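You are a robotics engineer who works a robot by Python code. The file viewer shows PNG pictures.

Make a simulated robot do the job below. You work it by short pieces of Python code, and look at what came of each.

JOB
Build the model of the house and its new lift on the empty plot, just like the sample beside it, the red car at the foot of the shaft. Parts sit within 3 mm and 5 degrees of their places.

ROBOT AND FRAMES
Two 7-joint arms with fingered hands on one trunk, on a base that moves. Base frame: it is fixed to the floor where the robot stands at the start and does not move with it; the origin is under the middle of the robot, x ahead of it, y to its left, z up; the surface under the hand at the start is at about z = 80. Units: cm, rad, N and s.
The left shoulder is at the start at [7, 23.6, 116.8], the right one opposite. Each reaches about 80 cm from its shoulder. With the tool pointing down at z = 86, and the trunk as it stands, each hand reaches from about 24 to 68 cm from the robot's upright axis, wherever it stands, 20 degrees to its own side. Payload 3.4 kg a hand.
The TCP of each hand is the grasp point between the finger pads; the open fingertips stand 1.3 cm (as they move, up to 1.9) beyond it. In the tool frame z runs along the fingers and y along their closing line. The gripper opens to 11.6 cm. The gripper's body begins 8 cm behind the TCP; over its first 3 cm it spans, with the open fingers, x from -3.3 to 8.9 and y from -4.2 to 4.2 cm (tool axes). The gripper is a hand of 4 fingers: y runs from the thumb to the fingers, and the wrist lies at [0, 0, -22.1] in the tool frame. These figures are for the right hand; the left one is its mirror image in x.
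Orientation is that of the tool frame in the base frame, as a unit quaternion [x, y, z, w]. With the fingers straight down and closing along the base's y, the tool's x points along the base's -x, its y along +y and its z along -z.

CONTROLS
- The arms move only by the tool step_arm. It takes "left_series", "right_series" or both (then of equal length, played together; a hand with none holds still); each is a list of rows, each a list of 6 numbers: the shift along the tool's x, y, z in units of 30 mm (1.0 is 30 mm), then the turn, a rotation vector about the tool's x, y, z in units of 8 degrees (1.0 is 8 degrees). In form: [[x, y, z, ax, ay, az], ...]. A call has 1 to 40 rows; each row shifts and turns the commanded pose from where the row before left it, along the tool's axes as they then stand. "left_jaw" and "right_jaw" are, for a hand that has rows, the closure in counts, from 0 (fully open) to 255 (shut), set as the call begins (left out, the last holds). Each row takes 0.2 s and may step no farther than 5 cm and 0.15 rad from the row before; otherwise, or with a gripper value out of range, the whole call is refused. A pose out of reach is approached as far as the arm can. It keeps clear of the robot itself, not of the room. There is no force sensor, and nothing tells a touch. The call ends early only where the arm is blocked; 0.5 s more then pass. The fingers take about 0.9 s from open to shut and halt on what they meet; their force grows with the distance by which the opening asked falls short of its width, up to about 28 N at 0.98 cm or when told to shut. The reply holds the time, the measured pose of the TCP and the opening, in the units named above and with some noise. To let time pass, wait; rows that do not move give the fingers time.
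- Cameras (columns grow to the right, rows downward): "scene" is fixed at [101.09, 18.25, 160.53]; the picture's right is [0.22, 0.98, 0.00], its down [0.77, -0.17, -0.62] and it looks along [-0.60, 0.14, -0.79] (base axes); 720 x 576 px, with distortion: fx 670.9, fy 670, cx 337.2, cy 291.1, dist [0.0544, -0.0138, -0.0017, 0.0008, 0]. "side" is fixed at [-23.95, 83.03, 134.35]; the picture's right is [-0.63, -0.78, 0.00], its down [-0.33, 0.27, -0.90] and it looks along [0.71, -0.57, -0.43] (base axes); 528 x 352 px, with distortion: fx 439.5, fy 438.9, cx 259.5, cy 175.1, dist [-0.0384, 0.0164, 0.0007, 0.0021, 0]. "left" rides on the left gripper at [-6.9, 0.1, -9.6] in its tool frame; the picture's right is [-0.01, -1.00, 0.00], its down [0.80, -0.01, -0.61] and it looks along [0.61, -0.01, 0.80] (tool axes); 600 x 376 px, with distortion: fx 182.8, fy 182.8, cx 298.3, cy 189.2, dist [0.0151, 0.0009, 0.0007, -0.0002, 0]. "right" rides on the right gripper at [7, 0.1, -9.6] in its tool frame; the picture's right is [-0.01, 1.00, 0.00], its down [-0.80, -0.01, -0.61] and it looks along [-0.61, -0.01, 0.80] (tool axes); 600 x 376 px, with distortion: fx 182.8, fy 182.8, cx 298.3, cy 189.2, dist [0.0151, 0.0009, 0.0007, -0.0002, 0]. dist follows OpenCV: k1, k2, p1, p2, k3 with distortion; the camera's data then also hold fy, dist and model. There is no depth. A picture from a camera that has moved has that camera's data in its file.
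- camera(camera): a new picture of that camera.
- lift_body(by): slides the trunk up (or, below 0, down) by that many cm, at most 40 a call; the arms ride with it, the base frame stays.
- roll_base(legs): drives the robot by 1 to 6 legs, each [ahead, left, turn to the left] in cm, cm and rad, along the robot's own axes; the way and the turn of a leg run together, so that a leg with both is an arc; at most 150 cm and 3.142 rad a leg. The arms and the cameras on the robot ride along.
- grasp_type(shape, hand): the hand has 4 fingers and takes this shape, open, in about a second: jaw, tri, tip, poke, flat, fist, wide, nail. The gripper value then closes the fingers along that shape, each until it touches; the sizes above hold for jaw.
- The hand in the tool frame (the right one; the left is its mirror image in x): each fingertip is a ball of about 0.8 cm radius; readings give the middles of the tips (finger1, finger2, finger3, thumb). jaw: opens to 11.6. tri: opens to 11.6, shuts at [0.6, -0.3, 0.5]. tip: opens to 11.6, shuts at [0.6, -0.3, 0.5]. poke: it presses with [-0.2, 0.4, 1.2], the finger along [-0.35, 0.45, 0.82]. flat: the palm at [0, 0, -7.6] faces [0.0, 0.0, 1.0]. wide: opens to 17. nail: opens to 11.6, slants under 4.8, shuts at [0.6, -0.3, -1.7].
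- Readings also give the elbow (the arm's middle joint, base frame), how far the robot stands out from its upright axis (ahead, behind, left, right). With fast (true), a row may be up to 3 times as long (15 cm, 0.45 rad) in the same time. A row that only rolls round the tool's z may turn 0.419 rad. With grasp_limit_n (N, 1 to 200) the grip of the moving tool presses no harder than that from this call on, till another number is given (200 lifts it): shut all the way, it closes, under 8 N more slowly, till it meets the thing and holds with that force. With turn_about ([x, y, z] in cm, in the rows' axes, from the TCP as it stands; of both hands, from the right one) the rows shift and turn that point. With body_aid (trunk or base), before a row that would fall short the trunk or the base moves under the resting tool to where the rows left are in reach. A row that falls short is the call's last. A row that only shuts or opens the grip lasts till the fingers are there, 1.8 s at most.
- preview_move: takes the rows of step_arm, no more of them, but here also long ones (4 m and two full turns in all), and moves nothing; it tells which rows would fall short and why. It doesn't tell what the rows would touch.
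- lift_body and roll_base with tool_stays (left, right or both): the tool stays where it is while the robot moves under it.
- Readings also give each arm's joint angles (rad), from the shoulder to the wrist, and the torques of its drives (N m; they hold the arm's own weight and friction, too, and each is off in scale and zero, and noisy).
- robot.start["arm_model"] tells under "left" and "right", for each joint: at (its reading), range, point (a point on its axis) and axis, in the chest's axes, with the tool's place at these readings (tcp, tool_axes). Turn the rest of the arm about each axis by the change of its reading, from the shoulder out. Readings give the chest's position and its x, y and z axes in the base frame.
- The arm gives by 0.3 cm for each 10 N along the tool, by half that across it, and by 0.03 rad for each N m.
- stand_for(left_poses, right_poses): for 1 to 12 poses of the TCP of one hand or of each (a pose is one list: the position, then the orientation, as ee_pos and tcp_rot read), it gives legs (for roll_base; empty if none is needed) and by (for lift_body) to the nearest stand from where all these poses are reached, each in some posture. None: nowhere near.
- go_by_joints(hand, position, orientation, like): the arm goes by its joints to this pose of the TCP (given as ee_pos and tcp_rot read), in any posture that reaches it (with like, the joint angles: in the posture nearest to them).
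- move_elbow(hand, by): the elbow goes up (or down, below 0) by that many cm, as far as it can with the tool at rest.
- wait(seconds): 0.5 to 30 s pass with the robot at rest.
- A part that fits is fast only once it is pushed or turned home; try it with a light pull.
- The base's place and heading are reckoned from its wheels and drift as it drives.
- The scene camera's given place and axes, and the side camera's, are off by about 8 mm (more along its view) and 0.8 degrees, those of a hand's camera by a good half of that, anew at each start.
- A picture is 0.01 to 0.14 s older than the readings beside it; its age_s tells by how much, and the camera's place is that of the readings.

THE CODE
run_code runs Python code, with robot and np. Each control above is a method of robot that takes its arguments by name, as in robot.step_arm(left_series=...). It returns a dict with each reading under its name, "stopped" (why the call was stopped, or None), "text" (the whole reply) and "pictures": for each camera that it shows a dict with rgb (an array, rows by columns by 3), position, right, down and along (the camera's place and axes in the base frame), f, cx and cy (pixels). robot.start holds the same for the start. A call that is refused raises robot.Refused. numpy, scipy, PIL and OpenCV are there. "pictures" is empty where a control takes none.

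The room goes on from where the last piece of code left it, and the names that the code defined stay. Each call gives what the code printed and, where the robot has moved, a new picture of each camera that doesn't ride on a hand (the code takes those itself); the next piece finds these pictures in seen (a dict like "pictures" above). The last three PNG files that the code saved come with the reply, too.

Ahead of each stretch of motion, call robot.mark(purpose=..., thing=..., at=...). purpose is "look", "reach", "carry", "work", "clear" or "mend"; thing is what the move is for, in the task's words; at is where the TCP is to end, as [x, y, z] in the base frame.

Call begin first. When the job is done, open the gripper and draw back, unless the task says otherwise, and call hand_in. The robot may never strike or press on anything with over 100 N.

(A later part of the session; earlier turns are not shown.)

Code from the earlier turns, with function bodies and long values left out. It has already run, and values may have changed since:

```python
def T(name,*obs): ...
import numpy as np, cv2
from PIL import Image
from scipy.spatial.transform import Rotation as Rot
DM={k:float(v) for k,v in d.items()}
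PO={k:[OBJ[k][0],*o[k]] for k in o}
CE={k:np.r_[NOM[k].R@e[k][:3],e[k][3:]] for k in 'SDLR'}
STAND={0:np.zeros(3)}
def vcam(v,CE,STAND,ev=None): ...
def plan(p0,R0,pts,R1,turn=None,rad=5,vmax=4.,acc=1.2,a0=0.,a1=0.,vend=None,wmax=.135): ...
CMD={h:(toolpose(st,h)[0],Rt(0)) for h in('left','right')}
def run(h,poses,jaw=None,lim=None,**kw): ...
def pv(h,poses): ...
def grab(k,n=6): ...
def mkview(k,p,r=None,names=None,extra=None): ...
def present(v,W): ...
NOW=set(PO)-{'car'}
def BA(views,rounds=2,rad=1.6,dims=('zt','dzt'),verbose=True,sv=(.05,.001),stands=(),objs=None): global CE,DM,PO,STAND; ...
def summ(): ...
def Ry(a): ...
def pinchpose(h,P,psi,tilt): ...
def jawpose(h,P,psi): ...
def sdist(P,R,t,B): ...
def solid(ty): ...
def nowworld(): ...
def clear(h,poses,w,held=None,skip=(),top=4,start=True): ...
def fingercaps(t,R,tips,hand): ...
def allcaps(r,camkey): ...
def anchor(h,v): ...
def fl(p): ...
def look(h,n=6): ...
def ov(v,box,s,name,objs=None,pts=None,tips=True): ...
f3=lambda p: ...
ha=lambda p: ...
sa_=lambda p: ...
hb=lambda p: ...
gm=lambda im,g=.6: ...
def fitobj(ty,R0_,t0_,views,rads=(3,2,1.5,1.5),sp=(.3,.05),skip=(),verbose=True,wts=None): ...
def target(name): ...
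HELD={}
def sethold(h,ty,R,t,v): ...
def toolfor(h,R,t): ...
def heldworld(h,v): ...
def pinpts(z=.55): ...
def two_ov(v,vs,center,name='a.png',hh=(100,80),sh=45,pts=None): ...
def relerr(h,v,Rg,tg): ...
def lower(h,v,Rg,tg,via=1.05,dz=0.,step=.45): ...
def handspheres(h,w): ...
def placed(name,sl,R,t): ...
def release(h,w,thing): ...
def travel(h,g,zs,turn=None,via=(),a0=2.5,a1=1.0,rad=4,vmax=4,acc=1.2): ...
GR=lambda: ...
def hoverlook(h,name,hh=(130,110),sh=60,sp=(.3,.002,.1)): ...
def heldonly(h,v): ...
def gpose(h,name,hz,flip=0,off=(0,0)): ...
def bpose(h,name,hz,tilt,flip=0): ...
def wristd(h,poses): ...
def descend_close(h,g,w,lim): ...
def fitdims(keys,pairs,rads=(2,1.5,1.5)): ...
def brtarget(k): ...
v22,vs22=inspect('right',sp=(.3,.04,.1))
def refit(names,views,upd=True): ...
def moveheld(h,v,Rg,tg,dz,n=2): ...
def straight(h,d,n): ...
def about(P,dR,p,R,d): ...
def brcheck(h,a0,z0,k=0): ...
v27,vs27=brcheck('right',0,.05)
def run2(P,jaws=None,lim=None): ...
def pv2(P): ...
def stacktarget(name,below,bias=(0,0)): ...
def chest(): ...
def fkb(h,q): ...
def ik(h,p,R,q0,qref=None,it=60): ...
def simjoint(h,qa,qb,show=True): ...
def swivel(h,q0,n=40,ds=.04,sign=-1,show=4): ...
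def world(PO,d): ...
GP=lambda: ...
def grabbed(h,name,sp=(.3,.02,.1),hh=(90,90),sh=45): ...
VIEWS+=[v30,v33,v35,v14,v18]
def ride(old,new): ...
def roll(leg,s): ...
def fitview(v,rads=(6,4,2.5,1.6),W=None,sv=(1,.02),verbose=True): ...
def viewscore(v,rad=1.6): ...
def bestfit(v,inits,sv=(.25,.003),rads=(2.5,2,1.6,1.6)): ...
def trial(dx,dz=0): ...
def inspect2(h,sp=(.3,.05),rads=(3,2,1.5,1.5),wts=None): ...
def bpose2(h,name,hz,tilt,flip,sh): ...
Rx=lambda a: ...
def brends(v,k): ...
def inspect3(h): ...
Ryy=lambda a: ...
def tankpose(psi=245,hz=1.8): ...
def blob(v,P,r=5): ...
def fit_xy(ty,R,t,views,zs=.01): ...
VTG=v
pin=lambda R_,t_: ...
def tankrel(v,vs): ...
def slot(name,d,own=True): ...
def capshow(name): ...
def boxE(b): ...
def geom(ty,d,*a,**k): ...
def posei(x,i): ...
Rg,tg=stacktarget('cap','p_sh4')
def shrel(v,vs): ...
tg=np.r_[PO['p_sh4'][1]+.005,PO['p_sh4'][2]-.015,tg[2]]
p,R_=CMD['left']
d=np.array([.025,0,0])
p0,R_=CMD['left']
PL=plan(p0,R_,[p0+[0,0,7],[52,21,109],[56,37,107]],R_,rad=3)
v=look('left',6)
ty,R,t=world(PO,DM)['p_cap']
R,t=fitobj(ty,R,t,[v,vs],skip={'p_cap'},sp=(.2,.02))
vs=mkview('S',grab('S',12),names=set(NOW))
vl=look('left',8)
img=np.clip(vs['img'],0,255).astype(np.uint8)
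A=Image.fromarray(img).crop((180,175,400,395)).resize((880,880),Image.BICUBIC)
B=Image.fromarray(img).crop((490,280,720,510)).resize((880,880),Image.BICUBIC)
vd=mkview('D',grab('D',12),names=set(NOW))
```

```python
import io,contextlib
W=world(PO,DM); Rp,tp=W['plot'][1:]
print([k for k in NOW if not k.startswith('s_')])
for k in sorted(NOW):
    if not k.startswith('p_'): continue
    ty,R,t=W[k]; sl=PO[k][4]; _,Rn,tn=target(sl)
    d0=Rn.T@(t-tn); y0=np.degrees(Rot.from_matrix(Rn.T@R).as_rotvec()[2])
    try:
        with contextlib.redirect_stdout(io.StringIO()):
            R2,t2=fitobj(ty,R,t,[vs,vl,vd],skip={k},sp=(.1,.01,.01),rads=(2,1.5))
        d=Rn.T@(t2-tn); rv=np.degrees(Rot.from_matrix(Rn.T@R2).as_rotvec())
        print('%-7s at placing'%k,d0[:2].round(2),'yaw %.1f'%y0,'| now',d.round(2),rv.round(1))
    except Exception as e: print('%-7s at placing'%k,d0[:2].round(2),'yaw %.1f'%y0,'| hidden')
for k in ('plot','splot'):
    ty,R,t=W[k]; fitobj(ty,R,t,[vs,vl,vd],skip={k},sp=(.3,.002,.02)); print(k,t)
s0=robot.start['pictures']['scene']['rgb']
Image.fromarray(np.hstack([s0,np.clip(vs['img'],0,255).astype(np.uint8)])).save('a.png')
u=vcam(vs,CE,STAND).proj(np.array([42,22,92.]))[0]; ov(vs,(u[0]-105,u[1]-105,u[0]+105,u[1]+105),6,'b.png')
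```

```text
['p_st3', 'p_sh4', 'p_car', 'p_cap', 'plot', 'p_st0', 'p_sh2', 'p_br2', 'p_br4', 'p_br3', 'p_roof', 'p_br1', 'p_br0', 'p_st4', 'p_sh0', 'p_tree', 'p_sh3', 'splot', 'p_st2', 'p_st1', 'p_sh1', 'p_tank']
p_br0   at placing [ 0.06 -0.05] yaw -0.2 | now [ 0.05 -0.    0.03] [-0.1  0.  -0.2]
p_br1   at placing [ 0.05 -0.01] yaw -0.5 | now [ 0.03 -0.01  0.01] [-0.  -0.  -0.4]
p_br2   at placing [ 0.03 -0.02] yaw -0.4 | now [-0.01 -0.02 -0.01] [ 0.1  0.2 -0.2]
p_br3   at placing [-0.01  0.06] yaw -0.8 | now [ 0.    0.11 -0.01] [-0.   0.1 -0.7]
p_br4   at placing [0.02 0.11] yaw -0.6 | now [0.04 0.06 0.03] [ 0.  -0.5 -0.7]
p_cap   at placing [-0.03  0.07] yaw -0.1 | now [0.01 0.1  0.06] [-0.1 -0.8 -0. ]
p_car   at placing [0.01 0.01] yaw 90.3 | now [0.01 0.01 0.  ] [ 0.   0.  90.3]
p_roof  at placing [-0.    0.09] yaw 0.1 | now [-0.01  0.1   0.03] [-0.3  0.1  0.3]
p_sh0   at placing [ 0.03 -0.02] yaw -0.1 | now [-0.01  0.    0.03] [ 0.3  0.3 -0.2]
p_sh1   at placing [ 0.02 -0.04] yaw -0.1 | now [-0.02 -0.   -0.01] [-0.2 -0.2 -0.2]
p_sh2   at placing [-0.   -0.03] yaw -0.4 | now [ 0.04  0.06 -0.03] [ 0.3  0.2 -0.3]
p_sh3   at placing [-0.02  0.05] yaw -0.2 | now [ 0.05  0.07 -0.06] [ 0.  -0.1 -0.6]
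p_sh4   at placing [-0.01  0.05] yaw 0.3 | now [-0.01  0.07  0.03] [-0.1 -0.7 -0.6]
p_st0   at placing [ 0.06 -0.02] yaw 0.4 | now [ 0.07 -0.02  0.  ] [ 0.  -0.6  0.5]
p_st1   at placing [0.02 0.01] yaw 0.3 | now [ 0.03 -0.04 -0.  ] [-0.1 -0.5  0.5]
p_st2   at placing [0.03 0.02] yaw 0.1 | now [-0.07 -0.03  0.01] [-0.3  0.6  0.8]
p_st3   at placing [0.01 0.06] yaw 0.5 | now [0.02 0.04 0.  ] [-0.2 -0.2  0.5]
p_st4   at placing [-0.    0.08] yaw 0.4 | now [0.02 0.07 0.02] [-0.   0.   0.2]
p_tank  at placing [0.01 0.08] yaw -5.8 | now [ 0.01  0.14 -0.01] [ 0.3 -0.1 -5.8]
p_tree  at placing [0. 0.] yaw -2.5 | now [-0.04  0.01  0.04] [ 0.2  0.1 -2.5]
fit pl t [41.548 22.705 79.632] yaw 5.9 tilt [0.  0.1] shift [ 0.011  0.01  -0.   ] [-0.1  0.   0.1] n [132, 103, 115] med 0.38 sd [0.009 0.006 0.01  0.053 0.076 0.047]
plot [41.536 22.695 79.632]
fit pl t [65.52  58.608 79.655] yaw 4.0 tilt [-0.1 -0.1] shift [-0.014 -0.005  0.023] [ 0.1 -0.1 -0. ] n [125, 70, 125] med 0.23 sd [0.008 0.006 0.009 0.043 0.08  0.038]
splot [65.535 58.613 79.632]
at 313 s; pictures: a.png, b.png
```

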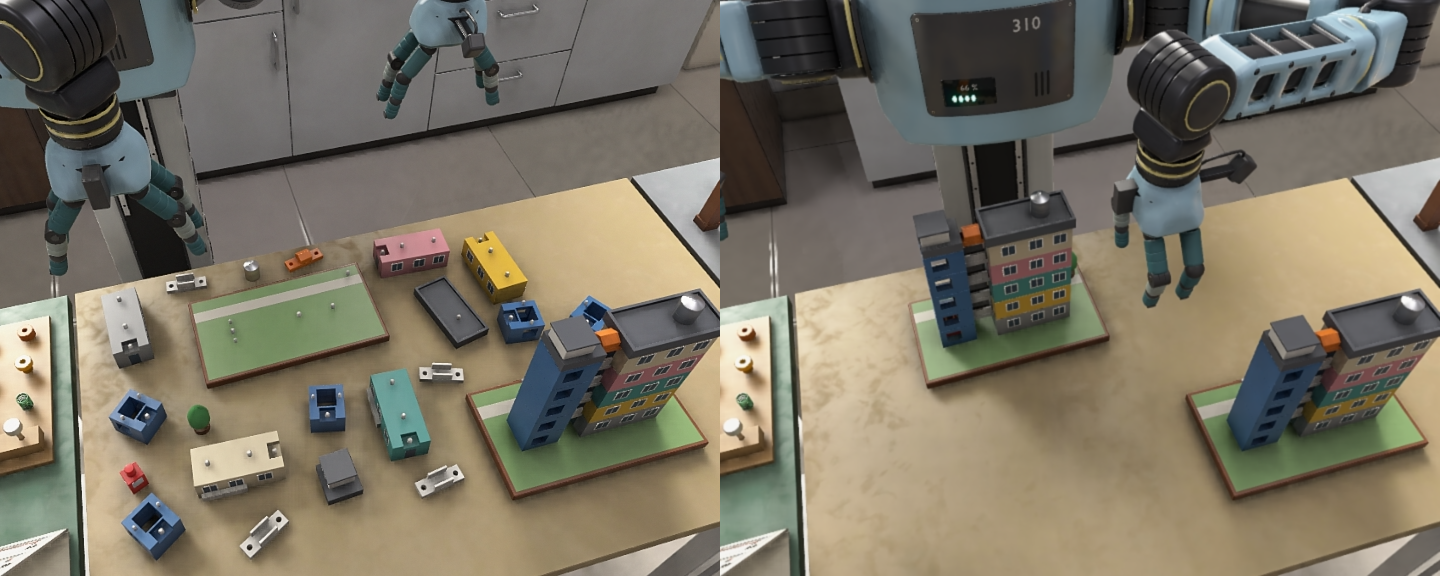

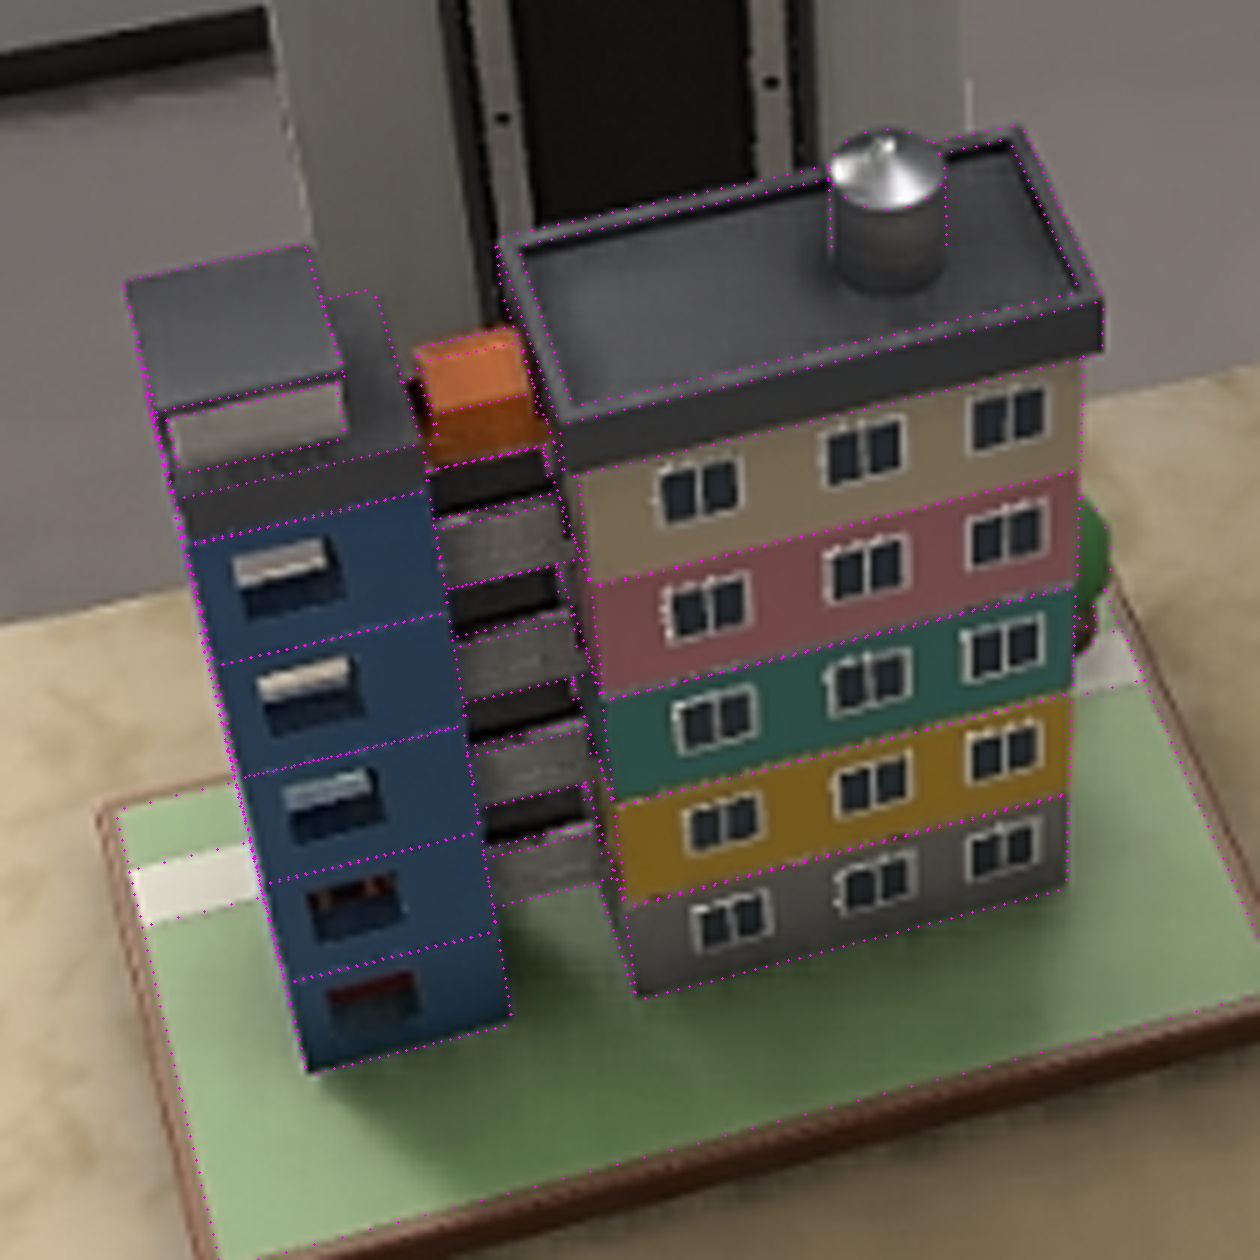

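```python
found={}
def scan(name,o,depth=0):
    if isinstance(o,dict) and 'img' in o and 'k' in o and 'nom' in o: found.setdefault(id(o),(name,o))
    elif depth<2 and isinstance(o,(list,tuple)):
        for i,x in enumerate(o[:200]): scan(f'{name}[{i}]',x,depth+1)
    elif depth<2 and isinstance(o,dict):
        for i,x in list(o.items())[:200]: scan(f'{name}[{i}]',x,depth+1)
for n,o in list(globals().items()):
    if not n.startswith('__') and n!='found': scan(n,o)
W=world(PO,DM); print(PO.get('car'),PO['p_car'])
tiles={'car':[], 's_car':[], 'p_car':[]}
for name,q in found.values():
    try: c=vcam(q,CE,STAND)
    except Exception: continue
    for k in tiles:
        if k not in W: continue
        if k!='s_car' and k not in present(q,W): continue
        P=W[k][2]+[0,0,1.6]; dist=np.linalg.norm(c.pos-P); z=(c.R@(P-c.pos))[2]
        if z<=1: continue
        u=c.proj(P)[0]; H,Wd=q['img'].shape[:2]
        if not(10<u[0]<Wd-10 and 10<u[1]<H-10): continue
        s=np.linalg.norm(c.proj(P+c.R[0])[0]-u); tiles[k].append((s,name,q,u,(c.pos-P).round(0)))
for k in tiles:
    tiles[k].sort(key=lambda x:-x[0]); print(k,[(round(s,1),n,q['k'],list(d)) for s,n,q,u,d in tiles[k][:10]])
```

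```text
['car', np.float64(61.955566046887505), np.float64(0.22229140215598603), np.float64(0.5072526223134695)] ['car', np.float64(42.36119285324825), np.float64(14.652061310143003), np.float64(1.676928749383854), 'car']
car [(np.float64(8.1), 'VIEWS[0]', 'S', [np.float64(39.0), np.float64(18.0), np.float64(80.0)]), (np.float64(4.4), 'VIEWS[5]', 'R', [np.float64(-15.0), np.float64(31.0), np.float64(42.0)]), (np.float64(4.2), 'VIEWS[3]', 'R', [np.float64(-17.0), np.float64(7.0), np.float64(42.0)]), (np.float64(3.4), 'VIEWS[1]', 'D', [np.float64(-86.0), np.float64(83.0), np.float64(53.0)])]
s_car []
p_car [(np.float64(19.3), 'VTG', 'R', [np.float64(-9.0), np.float64(9.0), np.float64(10.0)]), (np.float64(19.2), 'v27', 'R', [np.float64(-0.0), np.float64(-4.0), np.float64(11.0)]), (np.float64(18.8), 'v25', 'R', [np.float64(-0.0), np.float64(-4.0), np.float64(11.0)]), (np.float64(18.8), 'v24', 'R', [np.float64(-0.0), np.float64(-4.0), np.float64(11.0)]), (np.float64(18.5), 'v26', 'R', [np.float64(-0.0), np.float64(-4.0), np.float64(11.0)]), (np.float64(18.3), 'v23', 'R', [np.float64(-0.0), np.float64(-4.0), np.float64(12.0)]), (np.float64(17.3), 'v22', 'R', [np.float64(0.0), np.float64(-4.0), np.float64(13.0)]), (np.float64(16.0), 'v12', 'R', [np.float64(4.0), np.float64(-14.0), np.float64(14.0)]), (np.float64(14.9), 'VTANK', 'R', [np.float64(-9.0), np.float64(9.0), np.float64(13.0)]), (np.float64(14.5), 'VCAP[2]', 'R', [np.float64(21.0), np.float64(-9.0), np.float64(10.0)])]
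at 313 s; pictures: none, as the robot has not moved
```

```python
def tile(q,P,half=3.2,px=420,g=.7):
    c=vcam(q,CE,STAND); u=c.proj(P)[0]; s=np.linalg.norm(c.proj(P+c.R[0])[0]-u)*half
    im=Image.fromarray(np.clip(255*(np.clip(q['img'],0,255)/255.)**g,0,255).astype(np.uint8))
    return np.array(im.transform((px,px),Image.EXTENT,(u[0]-s,u[1]-s,u[0]+s,u[1]+s),Image.BICUBIC))
print(sorted(n for n,q in found.values()))
Pc=W['p_car'][2]+[0,0,1.6]; Ps=W['s_car'][2]+[0,0,1.6]; P0=np.array([*PO['car'][1:3],DM['zt']+1.6])
row1=[tile(VIEWS[0],P0),tile(VIEWS[1],P0),tile(v22,Pc),tile(v27,Pc)]
row2=[tile(vd,Ps),tile(vs,Ps),tile(vs,Pc),tile(VTG,Pc,half=5)]
Image.fromarray(np.vstack([np.hstack(row1),np.hstack(row2)])).save('a.png')
L=[]
for name,q in found.values():
    try: c=vcam(q,CE,STAND)
    except Exception: continue
    z=(c.R@(Ps-c.pos))[2]
    if z<=1 or q['k'] in 'SD': continue
    u=c.proj(Ps)[0]
    if 10<u[0]<590 and 10<u[1]<366: L.append((np.linalg.norm(c.pos-Ps),name,q))
L.sort(key=lambda x:x[0]); print([(round(d),n) for d,n,q in L[:12]])
T=[tile(q,Ps,half=5) for d,n,q in L[:8]]
while len(T)<8: T.append(T[0]*0)
Image.fromarray(np.vstack([np.hstack(T[:4]),np.hstack(T[4:])])).save('b.png')
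```

```text
['V2[0]', 'V2[1]', 'V3[0]', 'V3[1]', 'VB3', 'VCAP[0]', 'VCAP[1]', 'VCAP[2]', 'VIEWS[0]', 'VIEWS[10]', 'VIEWS[11]', 'VIEWS[12]', 'VIEWS[13]', 'VIEWS[14]', 'VIEWS[15]', 'VIEWS[16]', 'VIEWS[1]', 'VIEWS[2]', 'VIEWS[3]', 'VIEWS[4]', 'VIEWS[5]', 'VIEWS[6]', 'VIEWS[7]', 'VIEWS[8]', 'VIEWS[9]', 'VOR[0]', 'VOR[1]', 'VROOFH', 'VROOF[0]', 'VROOF[1]', 'VTANK', 'VTG', 'VV[0]', 'VV[2]', 'VV[3]', 'items[0][0]', 'q', 'v', 'v10', 'v11', 'v12', 'v13', 'v15', 'v16', 'v17', 'v19', 'v20', 'v21', 'v22', 'v23', 'v24', 'v25', 'v26', 'v27', 'v28', 'v29', 'v31', 'v32', 'v34', 'v36', 'v4', 'v7', 'v9', 'vd', 'vl', 'vr', 'vs', 'vs10', 'vs11', 'vs12', 'vs13', 'vs14', 'vs15', 'vs16', 'vs17', 'vs18', 'vs19', 'vs20', 'vs21', 'vs22', 'vs23', 'vs24', 'vs25', 'vs26', 'vs27', 'vs28', 'vs29', 'vs30', 'vs31', 'vs32', 'vs33', 'vs34', 'vs35', 'vs36', 'vs4', 'vs5', 'vs6', 'vs7', 'vs8', 'vs9']
Traceback (most recent call last):
  File "code206", line 6, in <module>
    Pc=W['p_car'][2]+[0,0,1.6]; Ps=W['s_car'][2]+[0,0,1.6]; P0=np.array([*PO['car'][1:3],DM['zt']+1.6])
                                   ~^^^^^^^^^
KeyError: 's_car'
at 313 s; pictures: none, as the robot has not moved
```

```python
Pc=W['p_car'][2]+[0,0,1.6]; Ps=W['splot'][2]+W['splot'][1]@slot('car',DM)[1]+[0,0,1.6]; P0=np.array([*PO['car'][1:3],DM['zt']+1.6])
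row1=[tile(VIEWS[0],P0),tile(VIEWS[1],P0),tile(v22,Pc),tile(v27,Pc)]
row2=[tile(vd,Ps),tile(vs,Ps),tile(vs,Pc),tile(VTG,Pc,half=5)]
Image.fromarray(np.vstack([np.hstack(row1),np.hstack(row2)])).save('a.png')
L=[]
for name,q in found.values():
    try: c=vcam(q,CE,STAND)
    except Exception: continue
    z=(c.R@(Ps-c.pos))[2]
    if z<=1 or q['k'] in 'SD': continue
    u=c.proj(Ps)[0]
    if 10<u[0]<590 and 10<u[1]<366: L.append((np.linalg.norm(c.pos-Ps),name,q))
L.sort(key=lambda x:x[0]); print([(round(d),n) for d,n,q in L[:12]])
T=[tile(q,Ps,half=5) for d,n,q in L[:8]]
while len(T)<8: T.append(row1[0]*0)
Image.fromarray(np.vstack([np.hstack(T[:4]),np.hstack(T[4:])])).save('b.png')
```

```text
[(24, 'v34'), (25, 'VIEWS[13]'), (28, 'V2[0]'), (33, 'items[0][0]'), (38, 'V3[0]'), (42, 'v15'), (42, 'VIEWS[15]'), (46, 'VCAP[2]'), (48, 'v22'), (48, 'v27'), (48, 'v24'), (48, 'v23')]
at 313 s; pictures: a.png, b.png
```

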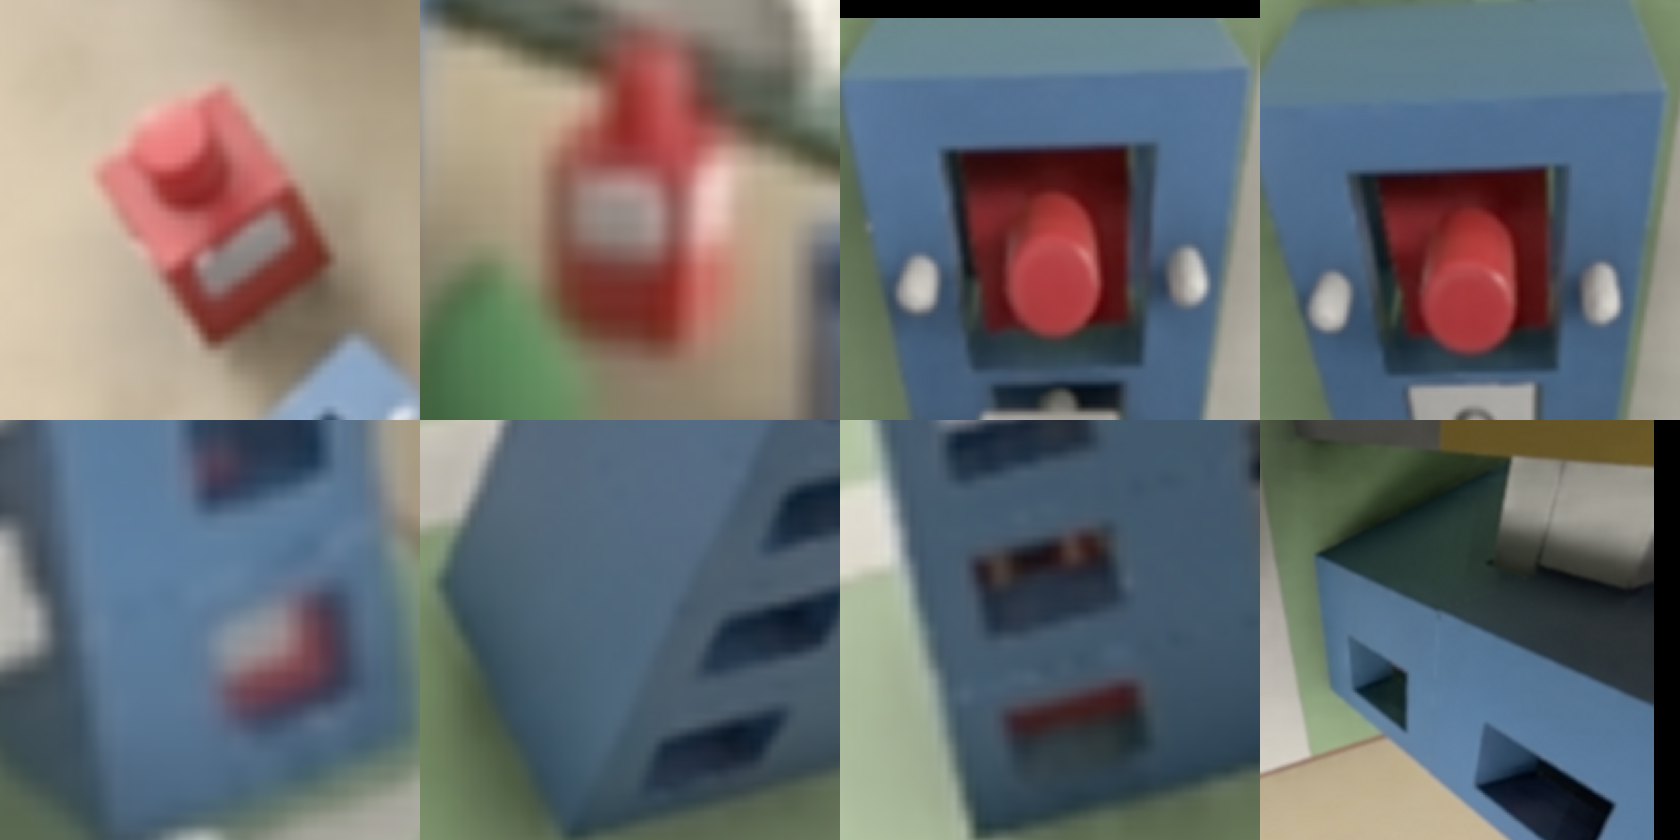

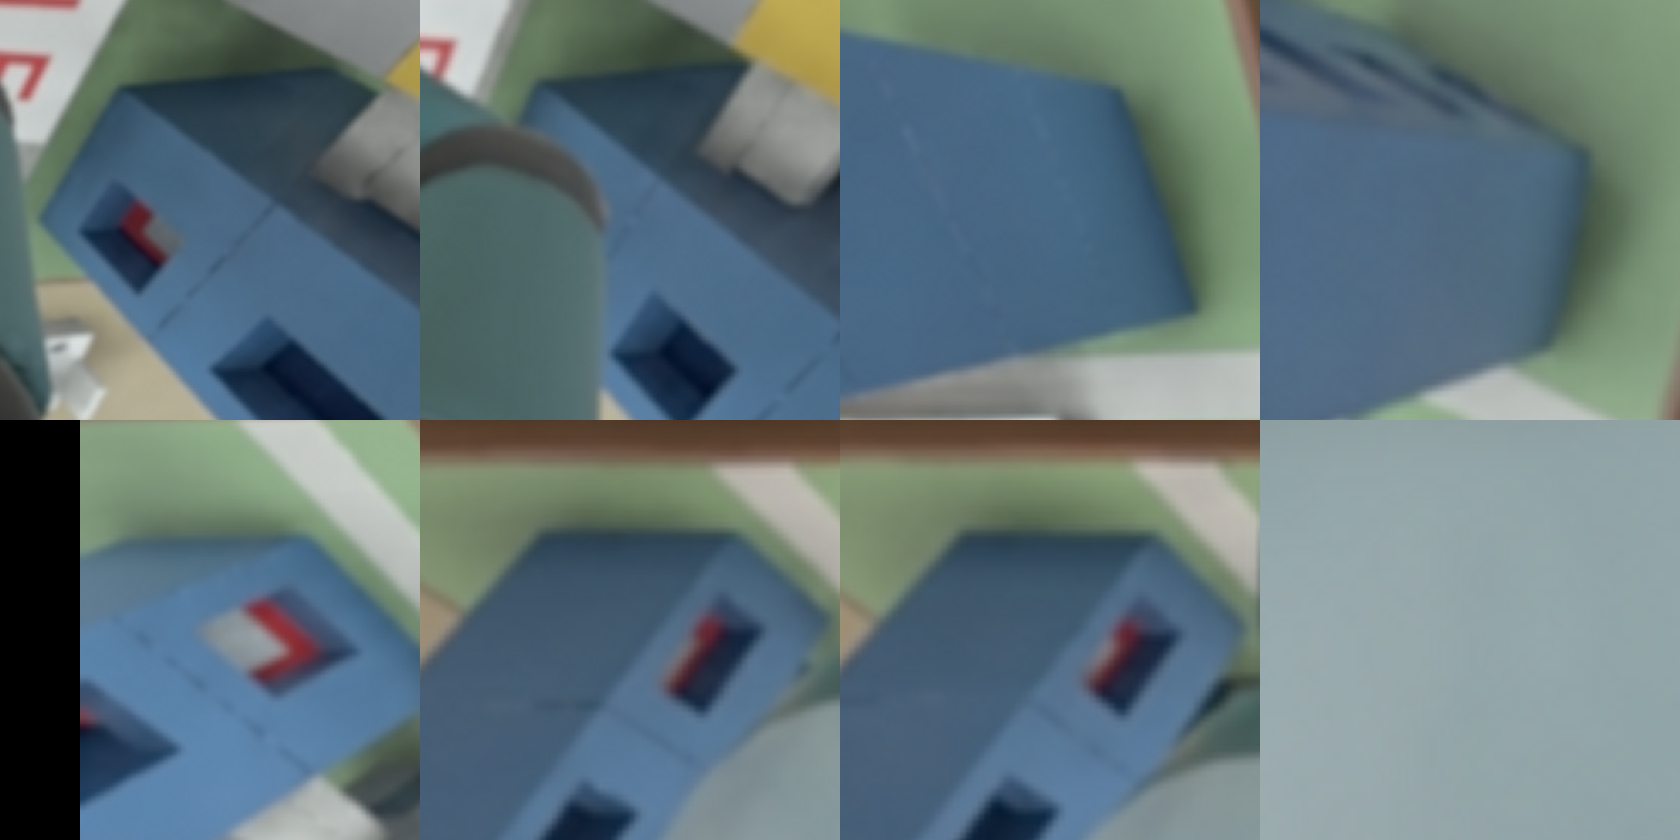

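Request:
hand_in()

```text
Handed in.
```

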